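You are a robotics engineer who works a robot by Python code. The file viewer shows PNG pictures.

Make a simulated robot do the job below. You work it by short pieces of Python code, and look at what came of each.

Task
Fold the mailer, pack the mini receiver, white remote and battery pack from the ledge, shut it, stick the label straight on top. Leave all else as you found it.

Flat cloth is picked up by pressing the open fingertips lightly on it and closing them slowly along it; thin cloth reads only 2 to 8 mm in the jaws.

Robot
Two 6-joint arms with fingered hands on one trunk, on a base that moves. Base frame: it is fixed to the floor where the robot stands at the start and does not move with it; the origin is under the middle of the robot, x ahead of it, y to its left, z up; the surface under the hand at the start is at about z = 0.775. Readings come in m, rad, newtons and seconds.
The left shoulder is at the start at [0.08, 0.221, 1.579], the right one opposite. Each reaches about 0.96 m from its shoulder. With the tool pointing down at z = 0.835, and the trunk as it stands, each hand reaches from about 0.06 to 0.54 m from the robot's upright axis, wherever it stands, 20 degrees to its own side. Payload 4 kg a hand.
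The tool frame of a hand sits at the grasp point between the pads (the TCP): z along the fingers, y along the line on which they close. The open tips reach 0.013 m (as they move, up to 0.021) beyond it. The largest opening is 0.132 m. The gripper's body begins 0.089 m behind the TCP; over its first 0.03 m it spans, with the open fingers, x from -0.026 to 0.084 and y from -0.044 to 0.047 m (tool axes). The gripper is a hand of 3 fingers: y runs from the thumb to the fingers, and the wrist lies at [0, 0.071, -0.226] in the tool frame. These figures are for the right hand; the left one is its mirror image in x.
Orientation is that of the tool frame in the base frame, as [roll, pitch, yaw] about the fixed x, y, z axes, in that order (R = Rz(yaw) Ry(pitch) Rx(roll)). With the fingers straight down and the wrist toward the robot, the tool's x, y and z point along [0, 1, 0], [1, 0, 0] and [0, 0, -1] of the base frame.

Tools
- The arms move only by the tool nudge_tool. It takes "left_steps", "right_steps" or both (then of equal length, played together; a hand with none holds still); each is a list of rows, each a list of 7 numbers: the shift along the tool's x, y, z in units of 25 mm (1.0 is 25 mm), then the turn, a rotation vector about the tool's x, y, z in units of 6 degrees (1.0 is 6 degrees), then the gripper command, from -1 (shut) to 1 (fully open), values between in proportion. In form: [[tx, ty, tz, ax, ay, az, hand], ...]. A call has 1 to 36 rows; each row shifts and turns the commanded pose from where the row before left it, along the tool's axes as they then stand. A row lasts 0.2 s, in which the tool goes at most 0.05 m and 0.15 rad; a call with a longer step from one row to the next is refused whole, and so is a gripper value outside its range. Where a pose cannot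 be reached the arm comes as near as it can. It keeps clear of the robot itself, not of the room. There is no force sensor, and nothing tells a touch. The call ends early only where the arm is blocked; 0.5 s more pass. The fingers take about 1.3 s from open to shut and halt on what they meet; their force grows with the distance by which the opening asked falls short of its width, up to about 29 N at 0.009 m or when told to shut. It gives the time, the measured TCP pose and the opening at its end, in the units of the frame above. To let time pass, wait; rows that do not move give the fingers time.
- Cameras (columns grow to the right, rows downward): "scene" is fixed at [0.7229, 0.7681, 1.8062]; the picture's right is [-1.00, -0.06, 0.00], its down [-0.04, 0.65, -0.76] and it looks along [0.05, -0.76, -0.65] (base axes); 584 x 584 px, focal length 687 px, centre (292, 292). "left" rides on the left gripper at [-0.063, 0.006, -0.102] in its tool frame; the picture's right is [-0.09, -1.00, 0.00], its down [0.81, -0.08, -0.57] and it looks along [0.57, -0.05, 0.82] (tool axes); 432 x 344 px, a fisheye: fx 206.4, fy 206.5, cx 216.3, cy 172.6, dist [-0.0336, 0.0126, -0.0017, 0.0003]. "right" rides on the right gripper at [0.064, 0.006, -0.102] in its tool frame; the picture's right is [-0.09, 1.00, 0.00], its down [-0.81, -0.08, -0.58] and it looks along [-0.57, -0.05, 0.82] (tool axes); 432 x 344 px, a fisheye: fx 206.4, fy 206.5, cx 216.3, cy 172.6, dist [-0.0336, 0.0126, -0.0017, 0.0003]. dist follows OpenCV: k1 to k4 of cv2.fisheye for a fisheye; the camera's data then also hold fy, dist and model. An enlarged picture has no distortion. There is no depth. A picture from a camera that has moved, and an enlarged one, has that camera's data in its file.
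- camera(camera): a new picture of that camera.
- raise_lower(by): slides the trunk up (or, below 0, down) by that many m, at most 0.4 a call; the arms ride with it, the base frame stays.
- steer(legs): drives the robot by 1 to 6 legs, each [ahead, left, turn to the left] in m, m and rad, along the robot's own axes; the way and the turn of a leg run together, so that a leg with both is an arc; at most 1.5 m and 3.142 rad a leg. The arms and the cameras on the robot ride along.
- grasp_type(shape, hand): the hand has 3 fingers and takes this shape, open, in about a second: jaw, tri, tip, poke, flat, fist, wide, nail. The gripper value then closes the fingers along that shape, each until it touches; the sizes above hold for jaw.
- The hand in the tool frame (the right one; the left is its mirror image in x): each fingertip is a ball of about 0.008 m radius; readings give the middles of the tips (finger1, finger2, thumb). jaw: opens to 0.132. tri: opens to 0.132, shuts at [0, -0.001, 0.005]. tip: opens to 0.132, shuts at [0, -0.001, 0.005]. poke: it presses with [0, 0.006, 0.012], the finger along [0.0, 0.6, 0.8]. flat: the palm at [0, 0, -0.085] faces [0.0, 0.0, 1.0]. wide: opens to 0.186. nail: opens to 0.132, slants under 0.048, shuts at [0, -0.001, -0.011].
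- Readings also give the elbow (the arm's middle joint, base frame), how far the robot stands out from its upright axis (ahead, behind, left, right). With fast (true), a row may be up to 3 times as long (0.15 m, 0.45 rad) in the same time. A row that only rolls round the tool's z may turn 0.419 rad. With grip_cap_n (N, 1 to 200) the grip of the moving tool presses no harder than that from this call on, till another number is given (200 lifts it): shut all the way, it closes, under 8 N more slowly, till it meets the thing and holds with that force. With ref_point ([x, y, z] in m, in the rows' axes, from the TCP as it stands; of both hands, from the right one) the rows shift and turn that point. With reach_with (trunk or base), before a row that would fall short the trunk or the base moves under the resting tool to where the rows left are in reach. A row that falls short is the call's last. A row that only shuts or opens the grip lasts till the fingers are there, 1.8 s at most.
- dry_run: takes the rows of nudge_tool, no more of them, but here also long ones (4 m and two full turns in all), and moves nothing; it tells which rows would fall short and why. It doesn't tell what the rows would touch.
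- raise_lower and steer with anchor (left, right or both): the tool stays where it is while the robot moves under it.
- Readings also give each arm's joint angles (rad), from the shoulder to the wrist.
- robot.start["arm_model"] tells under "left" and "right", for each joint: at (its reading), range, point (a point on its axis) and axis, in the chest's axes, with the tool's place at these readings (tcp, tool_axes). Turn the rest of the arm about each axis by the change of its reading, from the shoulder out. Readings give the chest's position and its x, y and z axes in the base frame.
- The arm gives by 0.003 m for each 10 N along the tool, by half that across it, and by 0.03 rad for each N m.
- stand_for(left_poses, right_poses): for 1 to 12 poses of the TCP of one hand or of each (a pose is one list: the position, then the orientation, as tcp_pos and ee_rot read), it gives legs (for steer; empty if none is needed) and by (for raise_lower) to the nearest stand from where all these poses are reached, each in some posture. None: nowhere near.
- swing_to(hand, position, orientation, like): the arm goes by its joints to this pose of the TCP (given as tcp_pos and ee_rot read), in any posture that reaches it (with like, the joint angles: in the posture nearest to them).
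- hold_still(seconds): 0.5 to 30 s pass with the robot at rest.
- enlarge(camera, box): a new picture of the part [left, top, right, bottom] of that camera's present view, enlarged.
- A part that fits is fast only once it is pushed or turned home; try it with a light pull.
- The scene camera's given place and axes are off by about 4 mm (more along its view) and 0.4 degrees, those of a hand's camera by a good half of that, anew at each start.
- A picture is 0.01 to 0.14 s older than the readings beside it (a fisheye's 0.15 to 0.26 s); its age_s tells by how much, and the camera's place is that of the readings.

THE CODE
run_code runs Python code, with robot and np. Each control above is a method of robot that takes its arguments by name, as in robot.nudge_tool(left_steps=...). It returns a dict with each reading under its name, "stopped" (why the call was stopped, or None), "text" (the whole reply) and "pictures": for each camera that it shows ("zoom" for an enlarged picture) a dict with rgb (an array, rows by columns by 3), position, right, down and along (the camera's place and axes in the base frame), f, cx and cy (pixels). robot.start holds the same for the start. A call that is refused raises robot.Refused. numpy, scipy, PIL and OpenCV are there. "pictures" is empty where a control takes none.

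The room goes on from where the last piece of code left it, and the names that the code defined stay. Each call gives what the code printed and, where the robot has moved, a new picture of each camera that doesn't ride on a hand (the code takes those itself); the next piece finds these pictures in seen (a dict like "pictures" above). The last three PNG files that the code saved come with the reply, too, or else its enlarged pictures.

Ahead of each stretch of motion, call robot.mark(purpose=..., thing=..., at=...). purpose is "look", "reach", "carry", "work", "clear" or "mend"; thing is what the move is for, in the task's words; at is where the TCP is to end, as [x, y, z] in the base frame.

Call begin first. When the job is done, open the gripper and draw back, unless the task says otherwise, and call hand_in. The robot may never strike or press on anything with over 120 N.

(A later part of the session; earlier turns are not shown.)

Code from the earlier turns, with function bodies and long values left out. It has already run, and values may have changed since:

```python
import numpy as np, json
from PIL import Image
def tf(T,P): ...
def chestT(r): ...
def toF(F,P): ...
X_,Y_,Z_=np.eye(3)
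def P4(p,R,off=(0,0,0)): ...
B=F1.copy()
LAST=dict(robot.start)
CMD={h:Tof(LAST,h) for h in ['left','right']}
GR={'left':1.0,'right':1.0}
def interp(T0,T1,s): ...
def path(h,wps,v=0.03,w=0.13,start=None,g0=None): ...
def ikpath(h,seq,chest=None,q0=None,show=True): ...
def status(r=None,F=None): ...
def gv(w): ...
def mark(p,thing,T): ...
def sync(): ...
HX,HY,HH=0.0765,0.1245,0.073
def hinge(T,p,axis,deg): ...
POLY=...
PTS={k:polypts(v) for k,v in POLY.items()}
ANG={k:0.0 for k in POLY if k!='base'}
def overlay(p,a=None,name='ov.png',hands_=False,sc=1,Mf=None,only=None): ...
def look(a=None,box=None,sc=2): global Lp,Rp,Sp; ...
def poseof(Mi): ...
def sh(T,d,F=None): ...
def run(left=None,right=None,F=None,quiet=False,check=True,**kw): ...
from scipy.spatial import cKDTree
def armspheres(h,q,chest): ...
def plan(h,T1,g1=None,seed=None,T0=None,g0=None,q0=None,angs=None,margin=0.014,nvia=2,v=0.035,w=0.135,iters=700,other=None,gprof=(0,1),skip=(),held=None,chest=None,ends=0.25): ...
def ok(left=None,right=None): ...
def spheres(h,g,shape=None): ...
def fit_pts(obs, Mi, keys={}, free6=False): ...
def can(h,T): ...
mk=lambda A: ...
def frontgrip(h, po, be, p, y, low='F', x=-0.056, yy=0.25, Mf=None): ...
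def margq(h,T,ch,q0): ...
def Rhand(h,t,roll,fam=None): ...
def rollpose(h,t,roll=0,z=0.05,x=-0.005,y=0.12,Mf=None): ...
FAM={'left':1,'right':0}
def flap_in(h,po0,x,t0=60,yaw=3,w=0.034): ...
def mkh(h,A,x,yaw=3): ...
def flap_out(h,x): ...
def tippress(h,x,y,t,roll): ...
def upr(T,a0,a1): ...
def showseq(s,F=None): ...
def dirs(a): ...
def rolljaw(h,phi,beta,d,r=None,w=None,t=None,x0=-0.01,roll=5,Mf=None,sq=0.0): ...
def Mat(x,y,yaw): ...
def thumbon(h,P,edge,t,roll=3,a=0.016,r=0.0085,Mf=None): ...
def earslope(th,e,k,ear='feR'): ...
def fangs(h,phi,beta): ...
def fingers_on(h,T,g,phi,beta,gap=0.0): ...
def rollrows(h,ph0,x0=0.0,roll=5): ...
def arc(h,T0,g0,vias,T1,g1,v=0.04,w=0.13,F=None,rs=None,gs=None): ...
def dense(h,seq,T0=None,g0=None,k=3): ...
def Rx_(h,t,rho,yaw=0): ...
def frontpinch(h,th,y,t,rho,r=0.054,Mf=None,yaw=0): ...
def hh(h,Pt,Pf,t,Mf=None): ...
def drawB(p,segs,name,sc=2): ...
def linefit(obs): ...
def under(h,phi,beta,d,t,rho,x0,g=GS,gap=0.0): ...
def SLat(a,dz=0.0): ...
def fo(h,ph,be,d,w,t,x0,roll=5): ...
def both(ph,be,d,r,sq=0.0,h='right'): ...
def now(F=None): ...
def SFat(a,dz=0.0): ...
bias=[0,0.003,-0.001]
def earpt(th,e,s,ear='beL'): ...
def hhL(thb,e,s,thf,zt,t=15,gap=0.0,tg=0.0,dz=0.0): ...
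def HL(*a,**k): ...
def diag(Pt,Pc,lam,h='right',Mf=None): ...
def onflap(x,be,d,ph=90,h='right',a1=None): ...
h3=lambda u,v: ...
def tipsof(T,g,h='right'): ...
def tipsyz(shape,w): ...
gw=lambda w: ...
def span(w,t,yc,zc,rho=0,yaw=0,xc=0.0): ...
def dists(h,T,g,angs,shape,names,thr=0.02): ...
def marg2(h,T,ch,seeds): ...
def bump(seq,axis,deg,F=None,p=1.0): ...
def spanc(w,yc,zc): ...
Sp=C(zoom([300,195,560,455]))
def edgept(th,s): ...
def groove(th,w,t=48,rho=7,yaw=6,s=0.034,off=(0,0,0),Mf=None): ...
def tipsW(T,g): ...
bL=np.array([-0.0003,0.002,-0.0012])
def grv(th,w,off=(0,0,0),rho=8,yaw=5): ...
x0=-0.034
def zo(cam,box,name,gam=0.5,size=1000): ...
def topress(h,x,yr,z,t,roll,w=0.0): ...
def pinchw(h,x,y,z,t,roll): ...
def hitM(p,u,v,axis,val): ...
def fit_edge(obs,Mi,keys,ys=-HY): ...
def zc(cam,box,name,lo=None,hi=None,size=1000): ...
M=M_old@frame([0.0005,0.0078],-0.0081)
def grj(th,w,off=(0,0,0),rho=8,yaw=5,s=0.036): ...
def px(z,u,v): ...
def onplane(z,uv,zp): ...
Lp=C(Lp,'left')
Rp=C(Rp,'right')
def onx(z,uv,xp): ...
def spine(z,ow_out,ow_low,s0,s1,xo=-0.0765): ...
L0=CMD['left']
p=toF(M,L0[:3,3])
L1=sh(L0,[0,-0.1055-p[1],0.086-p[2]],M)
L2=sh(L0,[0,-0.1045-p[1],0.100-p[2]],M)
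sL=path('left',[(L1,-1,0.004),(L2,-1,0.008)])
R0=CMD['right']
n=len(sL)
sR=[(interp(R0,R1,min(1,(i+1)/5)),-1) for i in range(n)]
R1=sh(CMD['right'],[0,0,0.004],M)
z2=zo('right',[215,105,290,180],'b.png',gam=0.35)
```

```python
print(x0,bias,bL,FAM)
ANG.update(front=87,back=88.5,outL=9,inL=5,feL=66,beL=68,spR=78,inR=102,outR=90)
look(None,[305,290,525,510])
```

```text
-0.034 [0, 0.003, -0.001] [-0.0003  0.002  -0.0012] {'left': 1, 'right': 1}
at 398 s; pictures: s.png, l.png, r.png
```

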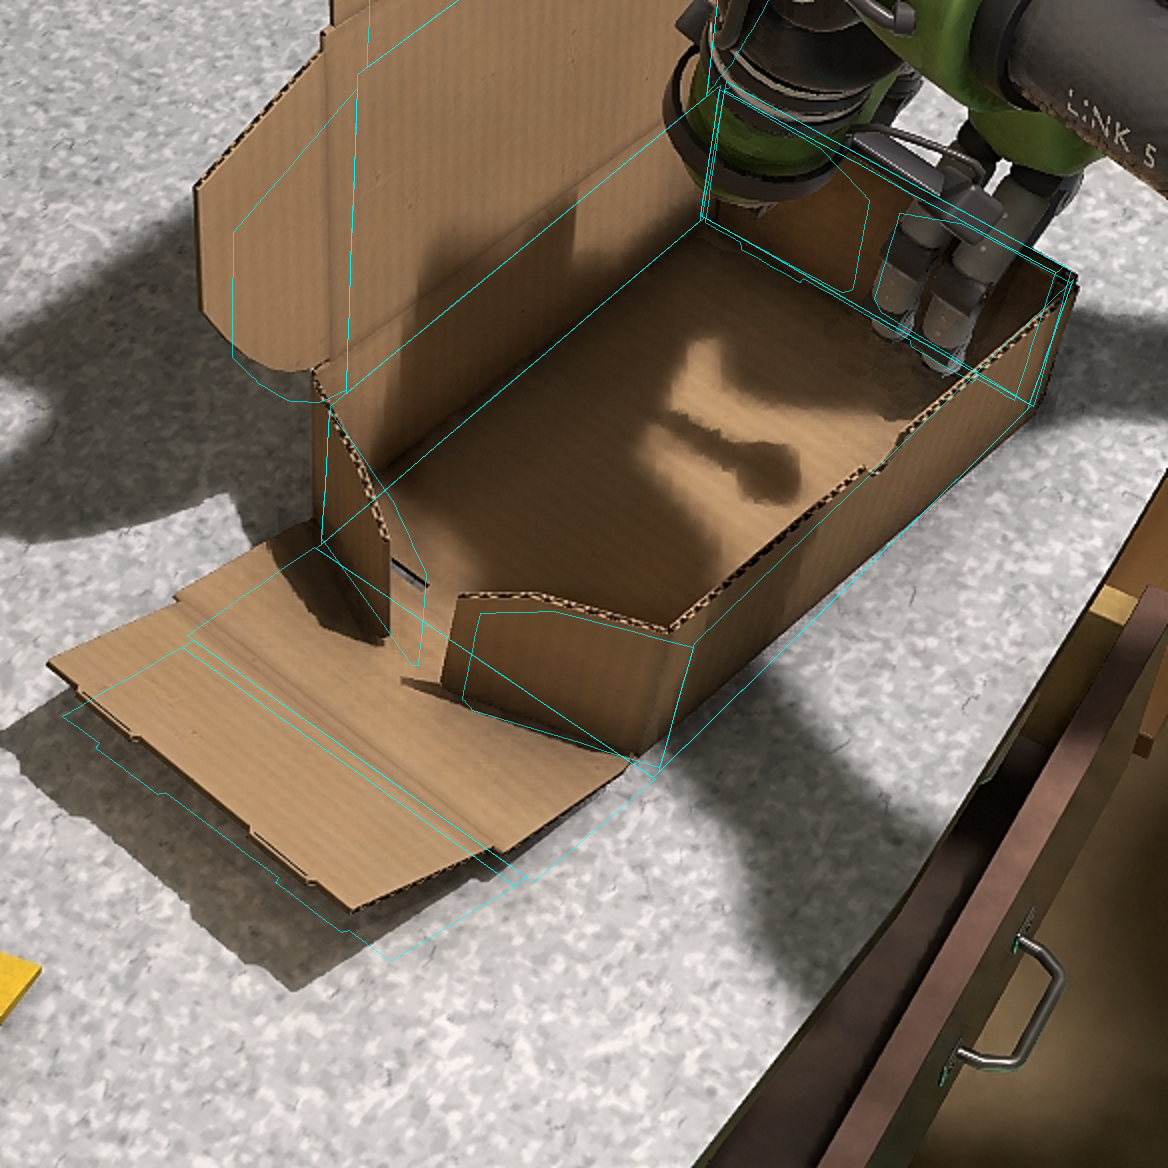

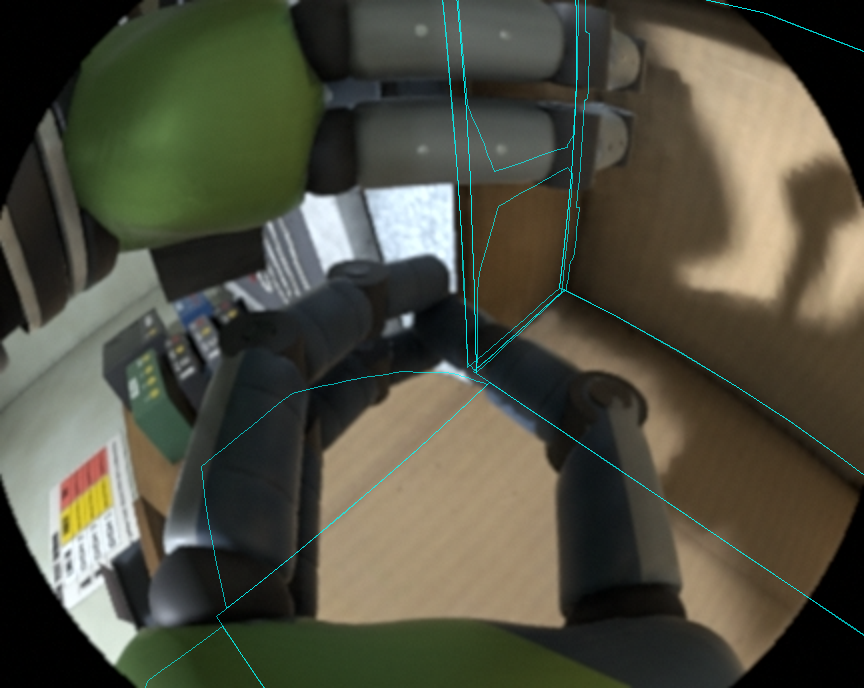

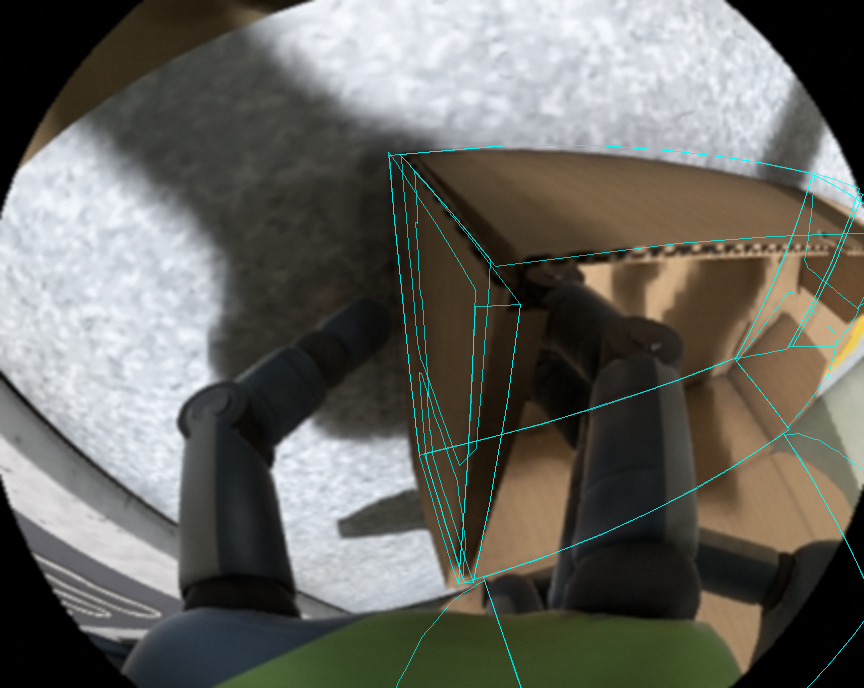

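```python
obs=[(Sp,'front',(-0.1495,0.1215,0),(670/2,630/2)),(Sp,'front',(-0.1495,-0.1215,0),(1074/2,291/2)),
(Sp,'back',(0.1495,0.1215,0),(316/2,372/2)),(Sp,'outL',(-0.0775,0.198,0.00125),(503/2,849/2)),(Sp,'outL',(0.0775,0.198,0.00125),(175/2,596/2)),
(Sp,'base',(-0.0775,0.1245,0.00125),(634/2,755/2)),(Sp,'base',(0.0775,0.1245,0.00125),(310/2,520/2)),
(Sp,'dustL',(0.27,0.1765,0),(197/2,187/2)),(Sp,'feL',(-0.132,0.1935,0),(459/2,596/2)),(Sp,'beL',(0.132,0.1935,0),(387/2,540/2)),
(Sp,'inL',(-0.072,0.275,0.00125),(351/2,907/2)),(Sp,'inL',(0.072,0.275,0.00125),(49/2,661/2)),(Sp,'base',(0.075,-0.118,0.00125),(703/2,229/2)),
(Rp,'front',(-0.1495,-0.1215,0),(513/2,273/2)),(Rp,'base',(-0.0775,-0.1245,0),(394/2,156/2))]
Mn,an=fit_edge(obs,M,dict(front=87,back=88,outL=12,feL=65,beL=65,inL=4,lid=0))
Mn2,an2=fit_pts(obs,M,dict(front=87,back=88,outL=12,feL=65,beL=65,inL=4,lid=0))
print(poseof(Mn),poseof(Mn2))
overlay(Sp,an,'s.png',sc=2,Mf=Mn);overlay(Rp,an,'r.png',sc=2,Mf=Mn);overlay(Lp,an,'l.png',sc=2,Mf=Mn)
```

```text
res [[0.3, -2.3], [-1.5, -5.2], [-3.1, 1.4], [1.0, 0.1], [-1.4, -0.1], [-1.1, 2.3], [-3.7, 0.3], [0.2, -0.3], [-0.9, -0.2], [0.1, 0.3], [4.3, 1.2], [-1.9, -0.9], [0.2, -5.2], [-5.3, -2.9], [0.2, -1.4]] [ 0.0051 -0.0015 -0.0377  0.5295] {'front': np.float64(86.8), 'back': np.float64(84.9), 'outL': np.float64(11.3), 'feL': np.float64(63.7), 'beL': np.float64(63.8), 'inL': np.float64(5.7), 'lid': np.float64(-0.7)}
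res [[-0.2, -1.0], [-0.8, -5.4], [-3.8, 1.8], [0.4, 0.1], [-1.1, -0.2], [-1.6, 2.5], [-3.4, 0.3], [-0.6, 2.1], [-0.9, -0.2], [0.1, 0.3], [3.4, 1.2], [-1.8, -1.0], [1.3, -6.3], [-7.4, -3.6], [-2.1, -0.8]] (array([-0.0269, -0.1356, -0.001 ]), np.float64(-11.95)) [ 0.  0. -0.] {'front': np.float64(86.4), 'back': np.float64(84.6), 'outL': np.float64(11.8), 'feL': np.float64(64.2), 'beL': np.float64(64.3), 'inL': np.float64(5.6), 'lid': np.float64(0.1)}
(array([-0.0272, -0.1339,  0.0002]), np.float64(-11.76)) (array([-0.0269, -0.1356, -0.001 ]), np.float64(-11.95))
at 398 s; pictures: s.png, r.png, l.png
```

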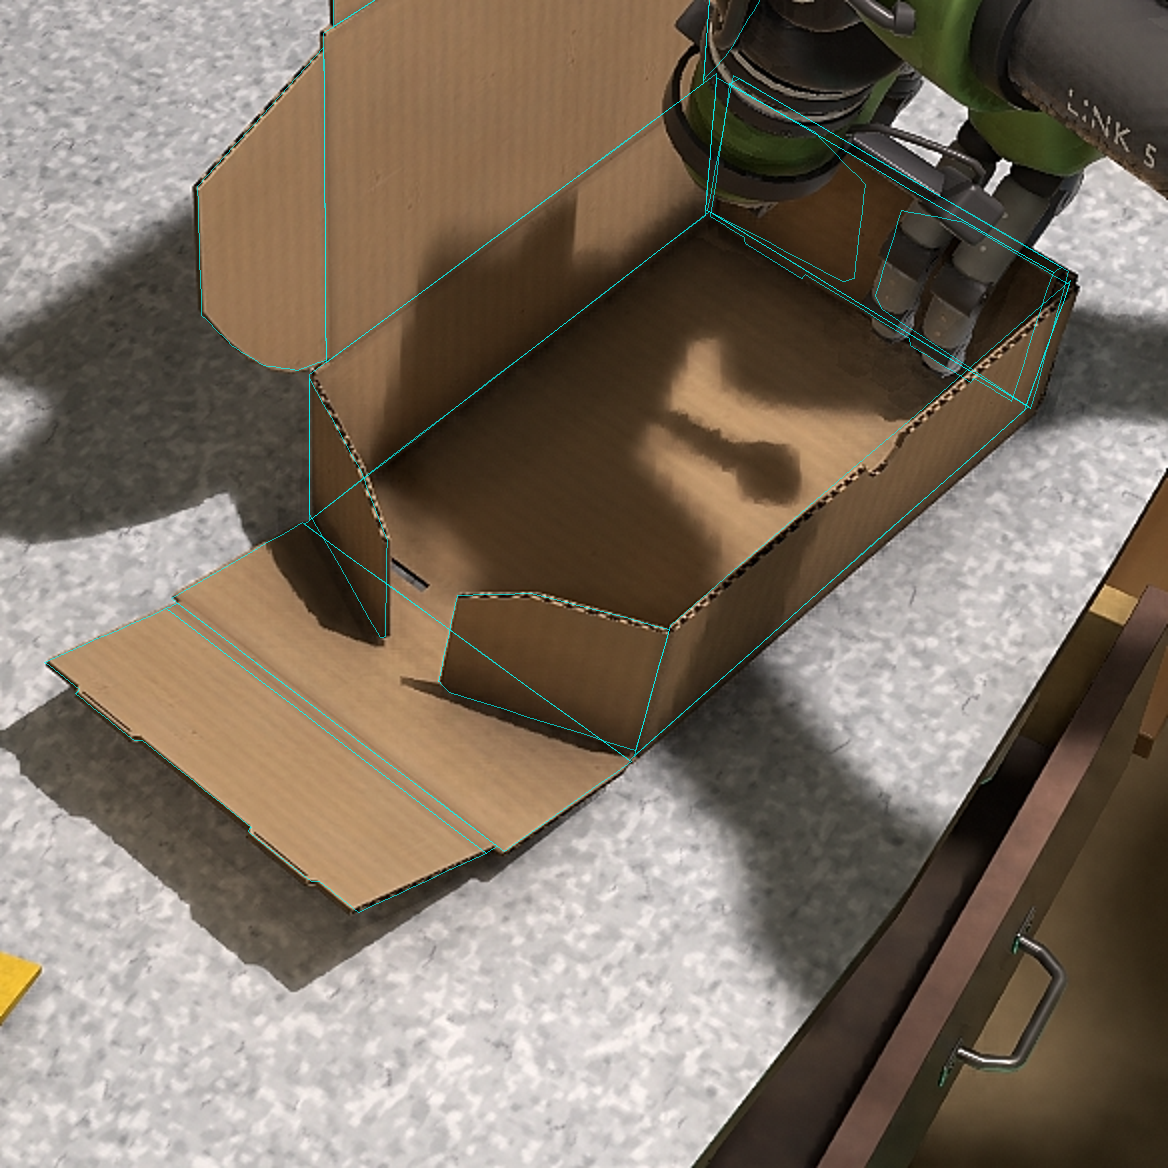

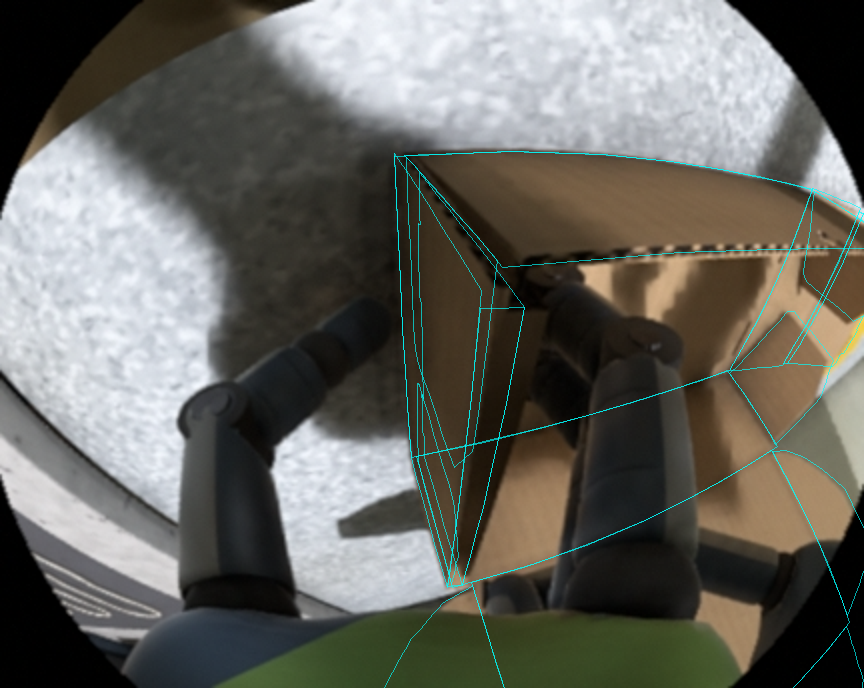

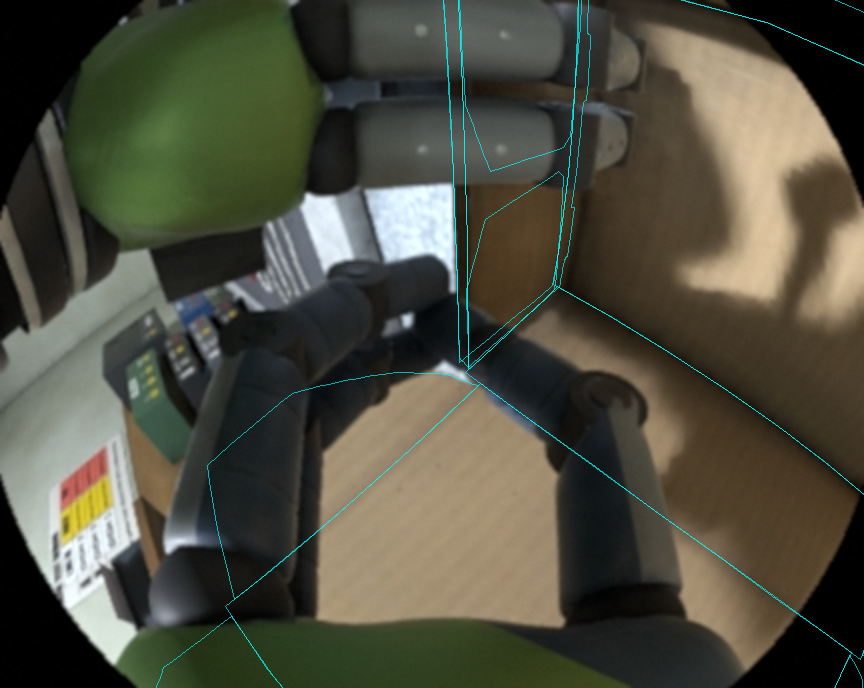

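```python
M=Mn2.copy();ANG.update(an2);ANG.update(front=86.7,back=85,lid=-0.5,spL=3,inL=2.7)
DR=0.0035
def panels(a=None,Mf=None):
    a={**ANG,**(a or {})};T={'base':(M if Mf is None else Mf)}
    T['front']=hinge(T['base'],[-HX,0,0],Y_,a['front']);T['back']=hinge(T['base'],[HX,0,0],-Y_,a['back'])
    T['lid']=hinge(T['back'],[0.1495,0,0],-Y_,a['lid']);T['tuck']=hinge(T['lid'],[0.2985,0,0],-Y_,a['tuck'])
    for sg,nm in ((1,'L'),(-1,'R')):
        ax=X_*sg;D=np.eye(4);D[1,3]=DR if sg<0 else 0
        T['fe'+nm]=hinge(T['front']@D,[0,0.1215*sg,0],ax,a['fe'+nm]);T['be'+nm]=hinge(T['back']@D,[0,0.1215*sg,0],ax,a['be'+nm])
        T['out'+nm]=hinge(T['base']@D,[0,HY*sg,0],ax,a['out'+nm]);T['sp'+nm]=hinge(T['out'+nm],[0,0.198*sg,0],ax,a['sp'+nm])
        T['in'+nm]=hinge(T['sp'+nm],[0,0.2045*sg,0],ax,a['in'+nm]);T['dust'+nm]=hinge(T['lid']@D,[0,0.1125*sg,0],ax,a['dust'+nm])
    return T
status(F=M)
def earpush(yl,z,w=0.056,xf=0.046,rho=8,yaw=0,t=48):
    """left hand, jaws along x; yl,z: lower finger's y and upper finger's z"""
    R=Rx_('left',t,rho,yaw);ft,tt=tipsyz('jaw',w);dv=R@np.array([0.024,0,0])
    return sh(M@P4([xf,yl-dv[1],z],R,[-0.012,ft[0],ft[1]]),bL,M),gv(w)
RL,AL=rollrows('left',14,x0=-0.02)
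RL.append(rolljaw('left',90,180,0.045,0.028,x0=-0.02)[:2])
sdl=[[0.13,0.52,0.,0.47,0.49,-1.8,-0.64],[-0.46,0.19,0.,1.25,0.03,-1.16,-1.28],[0.2,0.4,0,0.9,-0.5,-1.5,-1.2],[0.3,0.3,0,1.0,1.5,-1.0,0.5]]
ch0=chestT(LAST);print('chest',toF(B,ch0[:3,3]))
for dz in (0,-0.04,-0.08):
    ch=ch0.copy();ch[2,3]+=dz
    print('dz',dz,'ear',[(round(m[0],2),int(m[1])) for m in [marg2('left',earpush(y,z,yaw=yw)[0],ch,sdl) for y,z,yw in ((0.175,0.10,0),(0.168,0.081,0),(0.117,0.078,0),(0.117,0.078,6))]])
    print('   roll',[(round(float(m[0]),2),int(m[1])) for m in [marg2('left',T,ch,sdl) for T,g in RL]])
```

```text
left tcp [ 0.0205 -0.1045  0.1012] meas-cmd(mm) [ 0.2 -3.8  1.2] ang 0.16 w 0.0001 tips [[0.0094, -0.1105, 0.0988], [0.0322, -0.1087, 0.1038], [0.021, -0.1053, 0.0995]]
right tcp [-0.0361 -0.1195  0.0258] meas-cmd(mm) [-1.5 -0.9  1.1] ang 0.06 w 0.0254 tips [[-0.0496, -0.0984, 0.0239], [-0.0258, -0.097, 0.0266], [-0.0335, -0.1391, 0.0167]]
stopped None clock 398.4
chest [-0.5349 -0.1372  0.7444]
dz 0 ear [(np.float64(-0.14), 4), (np.float64(-0.17), 4), (np.float64(-0.14), 4), (np.float64(-0.1), 4)]
   roll [(-0.15, 4), (0.53, 4), (0.61, 6), (0.59, 6), (0.61, 6), (0.65, 6), (0.63, 6), (0.6, 6), (0.57, 6), (0.57, 6), (0.59, 6), (0.61, 6)]
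dz -0.04 ear [(np.float64(-0.05), 4), (np.float64(-0.08), 4), (np.float64(-0.04), 4), (np.float64(0.15), 6)]
   roll [(-0.02, 4), (0.65, 6), (0.48, 6), (0.46, 6), (0.48, 6), (0.53, 6), (0.51, 6), (0.49, 6), (0.47, 6), (0.46, 6), (0.48, 6), (0.51, 6)]
dz -0.08 ear [(np.float64(-0.03), 6), (np.float64(0.0), 6), (np.float64(-0.01), 6), (np.float64(-0.02), 6)]
   roll [(0.51, 4), (0.51, 6), (0.36, 6), (0.34, 6), (0.37, 6), (0.41, 6), (0.4, 6), (0.38, 6), (0.37, 6), (0.37, 6), (0.39, 6), (0.41, 6)]
at 398 s; pictures: none, as the robot has not moved
```

```python
spine(z2,(395,528),(48,0),(463,698),(722,688))
for dz in (0,-0.03,-0.05):
  ch=ch0.copy();ch[2,3]+=dz
  for t in (40,48,56,64):
    o=[]
    for rho in (0,8,16):
      for yaw in (-4,2,8):
        ms=[marg2('left',earpush(y,z,w=0.05,xf=0.040,rho=rho,yaw=yaw,t=t)[0],ch,sdl[:1]) for y,z in ((0.170,0.083),(0.115,0.078))]
        m=min(ms,key=lambda m:m[0]);o.append('%d/%d:%.2f(%d)'%(rho,yaw,m[0],m[1]))
    print(dz,t,' '.join(o))
```

```text
wall dir 90.2 spine dir 10.6 -> a1 79.6  len 6.22
0 40 0/-4:-0.17(4) 0/2:-0.14(4) 0/8:-0.10(4) 8/-4:-0.11(4) 8/2:-0.07(4) 8/8:-0.02(4) 16/-4:-0.05(4) 16/2:0.11(4) 16/8:0.26(6)
0 48 0/-4:-0.22(4) 0/2:-0.19(4) 0/8:-0.16(4) 8/-4:-0.18(4) 8/2:-0.15(4) 8/8:-0.11(4) 16/-4:-0.14(4) 16/2:-0.10(4) 16/8:-0.05(4)
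0 56 0/-4:-0.28(4) 0/2:-0.25(4) 0/8:-0.22(4) 8/-4:-0.25(4) 8/2:-0.21(4) 8/8:-0.18(4) 16/-4:-0.22(4) 16/2:-0.18(4) 16/8:-0.15(4)
0 64 0/-4:-0.33(4) 0/2:-0.30(4) 0/8:-0.27(4) 8/-4:-0.30(4) 8/2:-0.27(4) 8/8:-0.24(4) 16/-4:-0.28(4) 16/2:-0.25(4) 16/8:-0.22(4)
-0.03 40 0/-4:-0.11(4) 0/2:-0.07(4) 0/8:-0.02(4) 8/-4:-0.04(4) 8/2:0.10(6) 8/8:0.08(6) 16/-4:0.16(6) 16/2:0.13(6) 16/8:0.12(6)
-0.03 48 0/-4:-0.17(4) 0/2:-0.14(4) 0/8:-0.10(4) 8/-4:-0.12(4) 8/2:-0.08(4) 8/8:-0.03(4) 16/-4:-0.07(4) 16/2:-0.02(4) 16/8:0.19(6)
-0.03 56 0/-4:-0.23(4) 0/2:-0.20(4) 0/8:-0.16(4) 8/-4:-0.20(4) 8/2:-0.16(4) 8/8:-0.12(4) 16/-4:-0.16(4) 16/2:-0.12(4) 16/8:-0.07(4)
-0.03 64 0/-4:-0.28(4) 0/2:-0.25(4) 0/8:-0.22(4) 8/-4:-0.26(4) 8/2:-0.23(4) 8/8:-0.19(4) 16/-4:-0.24(4) 16/2:-0.20(4) 16/8:-0.16(4)
-0.05 40 0/-4:-0.06(4) 0/2:-0.02(4) 0/8:-0.01(6) 8/-4:0.03(6) 8/2:0.01(6) 8/8:-0.00(6) 16/-4:0.07(6) 16/2:0.05(6) 16/8:0.05(6)
-0.05 48 0/-4:-0.13(4) 0/2:-0.09(4) 0/8:-0.05(4) 8/-4:-0.08(4) 8/2:-0.03(4) 8/8:0.05(6) 16/-4:-0.02(4) 16/2:0.11(6) 16/8:0.09(6)
-0.05 56 0/-4:-0.20(4) 0/2:-0.16(4) 0/8:-0.12(4) 8/-4:-0.16(4) 8/2:-0.12(4) 8/8:-0.07(4) 16/-4:-0.12(4) 16/2:-0.08(4) 16/8:-0.02(4)
-0.05 64 0/-4:-0.25(4) 0/2:-0.22(4) 0/8:-0.18(4) 8/-4:-0.23(4) 8/2:-0.19(4) 8/8:-0.15(4) 16/-4:-0.20(4) 16/2:-0.16(4) 16/8:-0.12(4)
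at 398 s; pictures: none, as the robot has not moved
```

```python
def earp(y,z=0.058,w=0.05,xf=0.036,rho=16,yaw=10,t=40):
    R=Rx_('left',t,rho,yaw);ft,tt=tipsyz('jaw',w)
    return sh(M@P4([xf,y,z],R,[-0.012,ft[0],ft[1]]),bL,M),gv(w)
def earang(T,g,ear):
    Cc,Rr=spheres('left',g);W=tf(sh(T,-np.array(bL),M),Cc)
    for e in np.arange(150,50,-1.):
        PT=panels({ear:e})[ear];d=(cKDTree(tf(PT,PTS[ear])).query(W)[0]-Rr).min()
        if d<0.0013: return e
for y,z in ((0.175,0.09),(0.168,0.06),(0.14,0.058),(0.125,0.058),(0.112,0.058),(0.105,0.058)):
    T,g=earp(y,z);m=marg2('left',T,ch0,sdl[:1])
    print(y,z,'%.2f(%d)'%m[:2],tipsof(T,g,'left').round(3).tolist(),earang(T,g,'beL'),earang(T,g,'feL'),list(dists('left',T,g,None,'jaw',['back','front','lid','dustL','outL','inL']).items())[:2])
for t in (15,22,30):
  for y in (-0.04,-0.02):
    T=M@P4([-0.005,y,0.0095],Rhand('right',t,3),[0,0.0035,0.0035]);m=marg2('right',T,ch0,[LAST['right_joint angles']])
    print('R',t,y,'%.2f(%d)'%m[:2],can('right',T),list(dists('right',T,-1,None,'jaw',['back','front','lid','inR','tuck']).items())[:2])
```

```text
0.175 0.09 0.22(6) [[0.036, 0.177, 0.089], [0.037, 0.196, 0.074], [-0.028, 0.176, 0.063]] None 51.0 []
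0.168 0.06 -0.01(4) [[0.036, 0.17, 0.059], [0.037, 0.189, 0.044], [-0.028, 0.169, 0.033]] 52.0 56.0 [('nail-outL', 12), ('ttip-outL', 16)]
0.14 0.058 0.22(4) [[0.036, 0.142, 0.057], [0.037, 0.161, 0.042], [-0.028, 0.141, 0.031]] 80.0 84.0 [('nail-outL', 15), ('ttip-outL', 19)]
0.125 0.058 0.29(4) [[0.036, 0.127, 0.057], [0.037, 0.146, 0.042], [-0.028, 0.126, 0.031]] 102.0 101.0 [('nail-outL', 19)]
0.112 0.058 0.34(4) [[0.036, 0.114, 0.057], [0.037, 0.133, 0.042], [-0.028, 0.113, 0.031]] 118.0 115.0 [('t1-front', 11), ('t2-front', 12)]
0.105 0.058 0.36(6) [[0.036, 0.107, 0.057], [0.037, 0.126, 0.042], [-0.028, 0.106, 0.031]] 126.0 122.0 [('t1-front', 6), ('t2-front', 7)]
R 15 -0.04 0.53(6) right hand would fall short: row 1 (row 1: the arm would mee [('t1-inR', 7), ('t2-inR', 9)]
R 15 -0.02 0.54(6) right hand would fall short: row 1 (row 1: the arm would mee []
R 22 -0.04 0.61(6) right hand would fall short: row 1 (row 1: the arm would mee [('t1-inR', -1), ('t2-inR', 6)]
R 22 -0.02 0.61(6) right hand would fall short: row 1 (row 1: the arm would mee [('palm-inR', 17), ('t1-inR', 18)]
R 30 -0.04 0.70(6) right hand would fall short: row 1 (row 1: the arm would mee [('t1-inR', -9), ('palm-inR', -5)]
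R 30 -0.02 0.71(6) right hand would fall short: row 1 (row 1: the arm would mee [('palm-inR', 1), ('t1-inR', 8)]
at 398 s; pictures: scene
```

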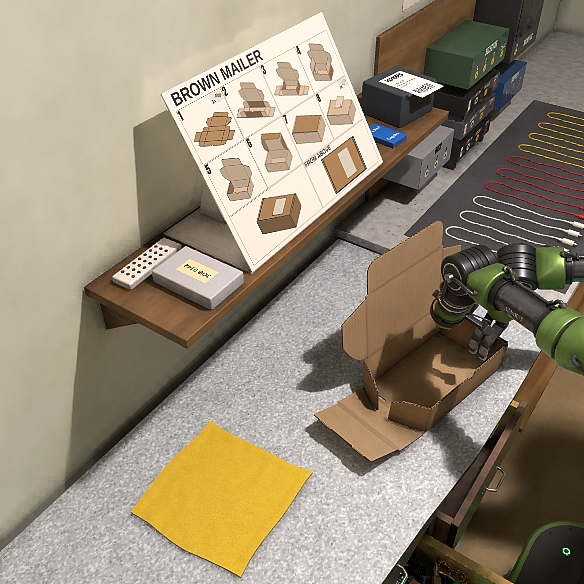

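```python
def mutual(sL,sR,arms=True):
    n=max(len(sL),len(sR));sL=list(sL)+[sL[-1]]*(n-len(sL));sR=list(sR)+[sR[-1]]*(n-len(sR));ch=chestT(LAST)
    QL,_=ikpath('left',sL,show=False);QR,_=ikpath('right',sR,show=False);o=[]
    for (Tl,gl),(Tr,gr),ql,qr in zip(sL,sR,QL,QR):
        S=[]
        for h,T,g,q in (('left',Tl,gl,ql),('right',Tr,gr,qr)):
            Cc,Rr=spheres(h,g);Cc=tf(T,Cc)
            if arms: a_,b_=armspheres(h,q,ch);Cc=np.r_[Cc,a_];Rr=np.r_[Rr,b_]
            S.append((Cc,Rr))
        o.append(int(1000*(np.linalg.norm(S[0][0][:,None]-S[1][0][None],axis=2)-S[0][1][:,None]-S[1][1][None]).min()))
    return o
def clr(h,seq,angs=None,names=None,thr=0.02):
    return [(list(dists(h,T,g,angs[i] if isinstance(angs,list) else angs,None,names or list(POLY),thr).items())+[('',99)])[0] for i,(T,g) in enumerate(seq)]
Te0,ge=earp(0.170,0.092);Te1,_=earp(0.160,0.061,rho=17,yaw=11)
sL=plan('left',Te0,ge,seed=sdl[0],gprof=(0.3,0.8),margin=0.018)
sL+=path('left',[(Te1,ge,0.012)],start=Te0,g0=ge)
Tfl=M@P4([-0.005,-0.012+0.003,0.0095-0.0012],Rhand('right',17,3),[0,0.0035,0.0035])
R0=CMD['right'];Ru=sh(R0,[0,-0.003,0.072],M);Rm=sh(Tfl,[0,-0.008,0.075],M);Rm2=sh(Tfl,[0,0,0.03],M)
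sR=[(R0,GR['right'])]*2+path('right',[(Ru,gv(0.026),0.02),(sh(interp(Ru,Rm,0.5),[0,0,0.012],M),gv(0.012),0.025),(Rm,-1,0.025),(Rm2,-1,0.022),(sh(Tfl,[0,0,0.004],M),-1,0.013),(sh(Tfl,[0,0,-0.004],M),-1,0.005)])
print(len(sL),len(sR));print(mutual(sL,sR));print(clr('left',sL));print(clr('right',sR))
ikpath('left',sL);ikpath('right',sR);ok(left=sL,right=sR)
```

```text
plan left len 0.298 viol 0.0000 lim 0.000 mind [5, 11, 13, 16, 21, 29, 38, 49, 51, 49, 47, 39, 32, 30, 30, 29, 28, 22, 19, 18, 16, 16, 15, 14, 13, 12]
16 19
[23, 27, 35, 56, 81, 108, 120, 132, 142, 149, 150, 147, 150, 143, 136, 132, 126, 125, 124]
[('', 99), ('', 99), ('', 99), ('', 99), ('', 99), ('', 99), ('', 99), ('', 99), ('', 99), ('nail-feL', 18), ('nail-feL', 16), ('nail-feL', 13), ('nail-feL', 12), ('nail-feL', 8), ('nail-feL', 6), ('nail-feL', 3)]
[('ftipA-inR', 9), ('ftipA-inR', 9), ('ftipA-inR', 8), ('ftipA-inR', 7), ('ftipA-spR', 7), ('ftipA-spR', 17), ('nail-outR', 5), ('nail-spR', 11), ('', 99), ('', 99), ('', 99), ('', 99), ('', 99), ('', 99), ('', 99), ('nail-base', 9), ('nailA-base', 0), ('ttip-base', -4), ('ttip-base', -7)]
left 16 rows; max err 0.0000 margins [1.47 1.35 0.24 2.46 0.12 1.73] maxstep 0.10 q_end [ 0.19  0.55  0.    0.46  0.41 -1.62 -0.66]
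right 19 rows; max err 0.0000 margins [1.38 1.12 0.61 2.4  0.27 1.95] maxstep 0.08 q_end [-0.49  0.35  0.    0.83 -0.34 -1.42 -0.78]
['every row is in reach']
at 398 s; pictures: scene
```

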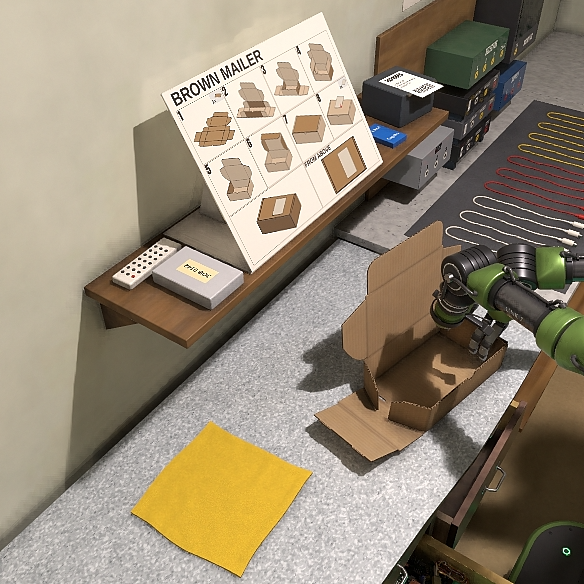

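```python
Te0,ge=earp(0.176,0.096,rho=17);Te1,_=earp(0.167,0.063,rho=19,yaw=10.5)
sL=plan('left',Te0,ge,seed=sdl[0],gprof=(0.3,0.8),margin=0.018)
sL+=path('left',[(Te1,ge,0.012)],start=Te0,g0=ge)
Ru=sh(R0,[0,-0.003,0.080],M);Rm=sh(Tfl,[0,-0.012,0.08],M)
sR=[(R0,GR['right'])]*2+path('right',[(Ru,gv(0.026),0.021),(sh(interp(Ru,Rm,0.5),[0,0,0.014],M),gv(0.012),0.025),(Rm,-1,0.025),(Rm2,-1,0.026),(sh(Tfl,[0,0,0.005],M),-1,0.013),(sh(Tfl,[0,0,-0.0035],M),-1,0.005)])
print(len(sL),len(sR));print(min(mutual(sL,sR)));print(clr('left',sL)[-7:]);print(clr('right',sR)[:10])
ikpath('left',sL)
if ok(left=sL,right=sR):
    mark('reach','mailer',Te1)
    run(left=sL,right=sR,F=M,grip_cap_n=20)
    look(None,[305,290,525,510])
```

```text
plan left len 0.307 viol 0.0000 lim 0.000 mind [5, 13, 15, 18, 23, 29, 37, 46, 50, 50, 50, 41, 32, 28, 31, 32, 32, 28, 24, 21, 20, 20, 19, 18, 17, 16]
16 18
26
[('', 99), ('nail-feL', 19), ('nail-feL', 16), ('nail-feL', 17), ('nail-feL', 14), ('nail-feL', 12), ('nail-feL', 9)]
[('ftipA-inR', 9), ('ftipA-inR', 9), ('ftipA-inR', 8), ('ftipA-inR', 7), ('ftipA-spR', 9), ('', 99), ('nail-outR', 12), ('nail-spR', 16), ('', 99), ('', 99)]
left 16 rows; max err 0.0000 margins [1.49 1.34 0.28 2.46 0.08 1.69] maxstep 0.11 q_end [ 0.2   0.53  0.    0.51  0.4  -1.62 -0.69]
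['every row is in reach']
left tcp [0.0052 0.1721 0.0484] meas-cmd(mm) [ 1.2 -3.6  1. ] ang 0.37 w 0.0489 tips [[0.0383, 0.1648, 0.062], [0.039, 0.1846, 0.0483], [-0.0246, 0.1635, 0.0348]]
right tcp [-0.0051 -0.013   0.0152] meas-cmd(mm) [0.1 0.3 8.1] ang 0.13 w 0.0002 tips [[-0.0172, -0.0105, 0.0133], [0.0065, -0.0102, 0.0128], [-0.0044, -0.0139, 0.0145]]
stopped None clock 403.2
chest tilt [-0.0003 -0.0007]
at 403 s; pictures: scene, s.png, l.png, r.png
```

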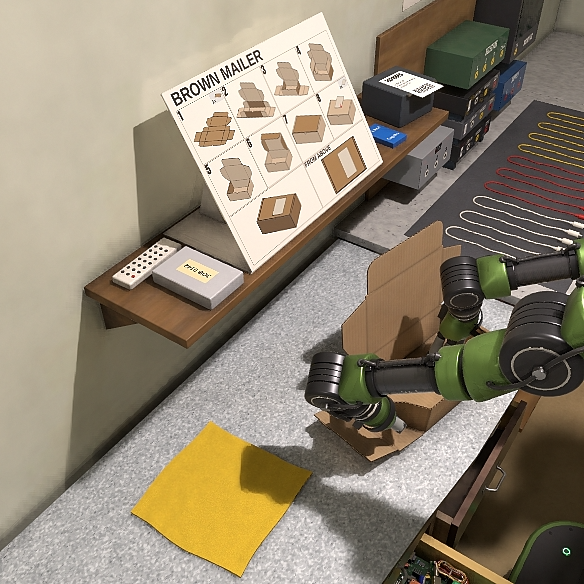

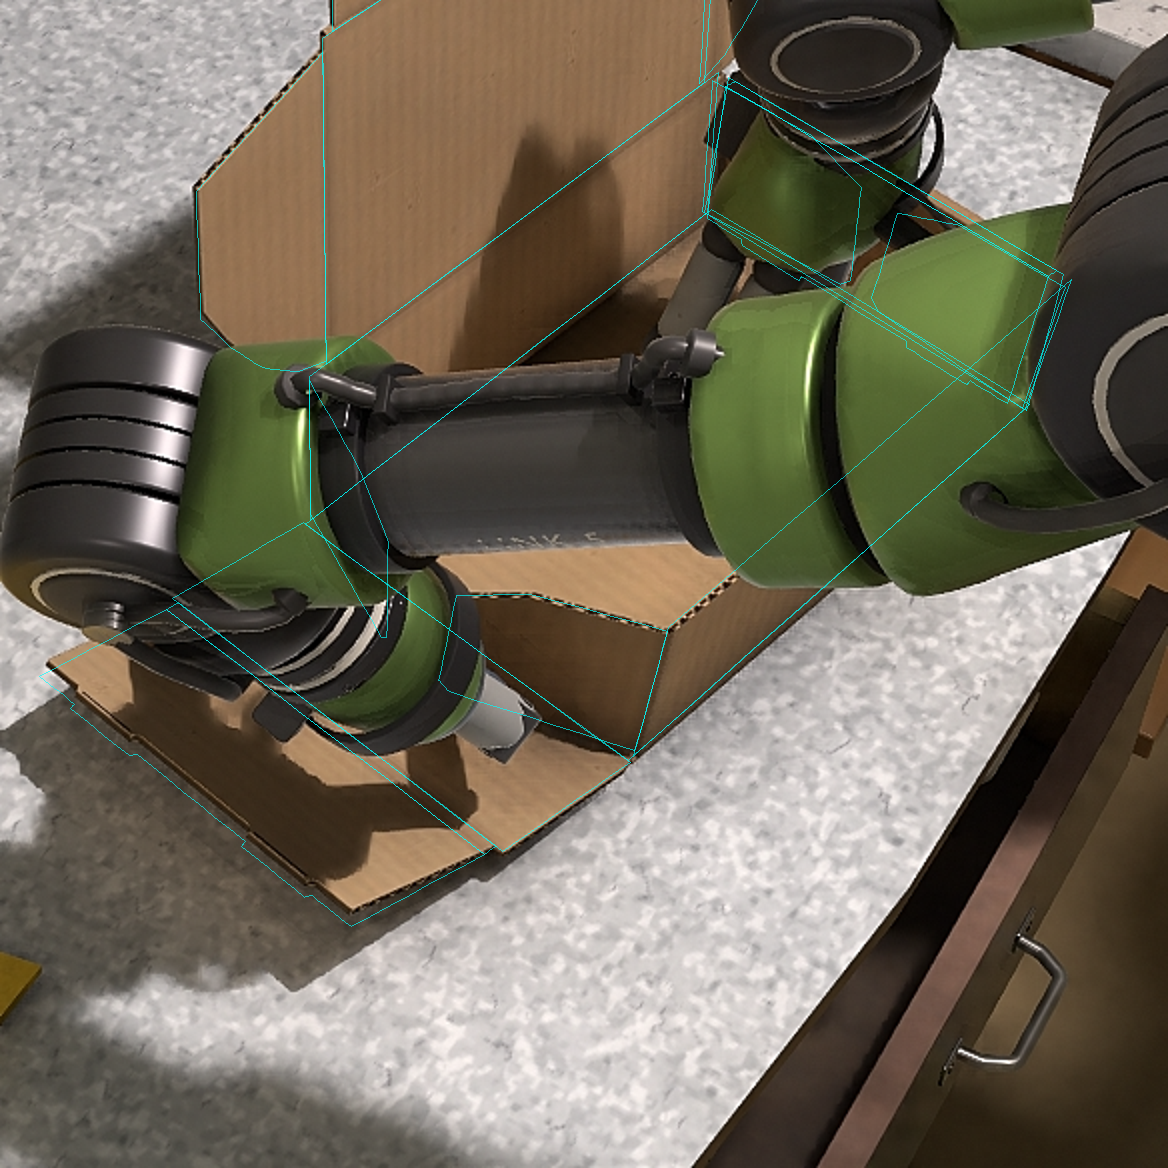

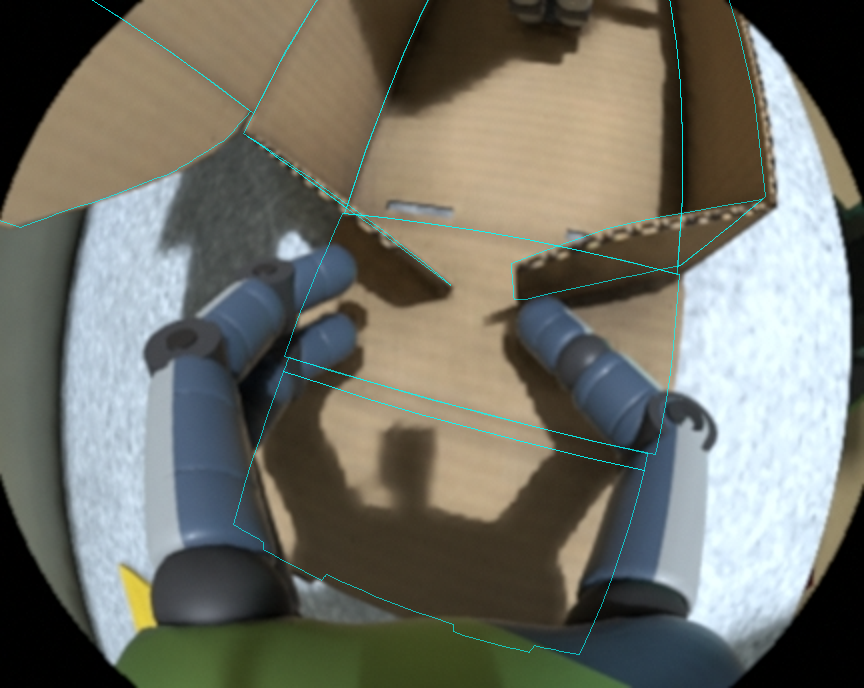

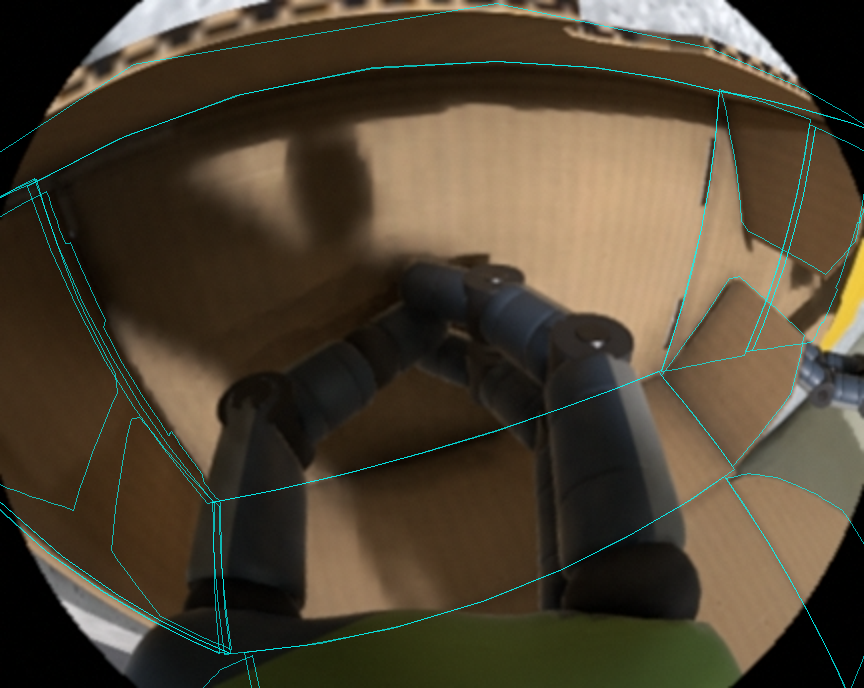

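```python
Ta,_=earp(0.140,0.060,rho=17,yaw=10.5);Tb,_=earp(0.111,0.058,w=0.052,xf=0.038,rho=16,yaw=11);Tc,_=earp(0.150,0.062,rho=17,yaw=10)
sL=path('left',[(Ta,ge,0.014),(Tb,gv(0.052),0.010),(Tb,gv(0.052))])
print(clr('left',sL,names=['back','front','lid','dustL','outL','inL']),earang(Tb,gv(0.052),'beL'),earang(Tb,gv(0.052),'feL'))
s2=path('left',[(Tc,ge,0.014)],start=Tb,g0=gv(0.052))
if ok(left=sL+s2):
    mark('work','mailer',Tb)
    run(left=sL,F=M)
    look(dict(feL=118,beL=118),[305,290,525,510]);Image.open('l.png').save('a.png')
    run(left=s2,F=M)
    look(dict(feL=85,beL=85),[305,290,525,510]);Image.open('a.png').save('a.png');Image.open('l.png').save('l.png');Image.open('r.png').save('r.png')
```

```text
[('nail-outL', 14), ('nail-outL', 16), ('nail-outL', 18), ('t1-front', 16), ('t1-front', 8), ('t1-front', 8)] 121.0 117.0
['every row is in reach']
left tcp [0.005  0.1171 0.0461] meas-cmd(mm) [ 0.7 -2.   2.4] ang 0.23 w 0.052 tips [[0.0377, 0.1109, 0.0592], [0.0386, 0.1299, 0.0443], [-0.0264, 0.1088, 0.0334]]
right tcp [-0.0051 -0.013   0.0153] meas-cmd(mm) [0.1 0.3 8.2] ang 0.13 w 0.0002 tips [[-0.0172, -0.0105, 0.0134], [0.0065, -0.0102, 0.0129], [-0.0044, -0.0139, 0.0146]]
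stopped None clock 404.9
chest tilt [-0.0004 -0.0007]
left tcp [0.0055 0.1554 0.0501] meas-cmd(mm) [ 1.9 -3.5  2.7] ang 0.41 w 0.0498 tips [[0.0388, 0.148, 0.0632], [0.0392, 0.1679, 0.0488], [-0.0257, 0.1474, 0.0369]]
right tcp [-0.0051 -0.013   0.0153] meas-cmd(mm) [0.1 0.3 8.2] ang 0.13 w 0.0002 tips [[-0.0172, -0.0105, 0.0133], [0.0065, -0.0103, 0.0129], [-0.0044, -0.0139, 0.0146]]
stopped None clock 406.2
chest tilt [-0.0004 -0.0007]
at 406 s; pictures: scene, a.png, l.png, r.png
```

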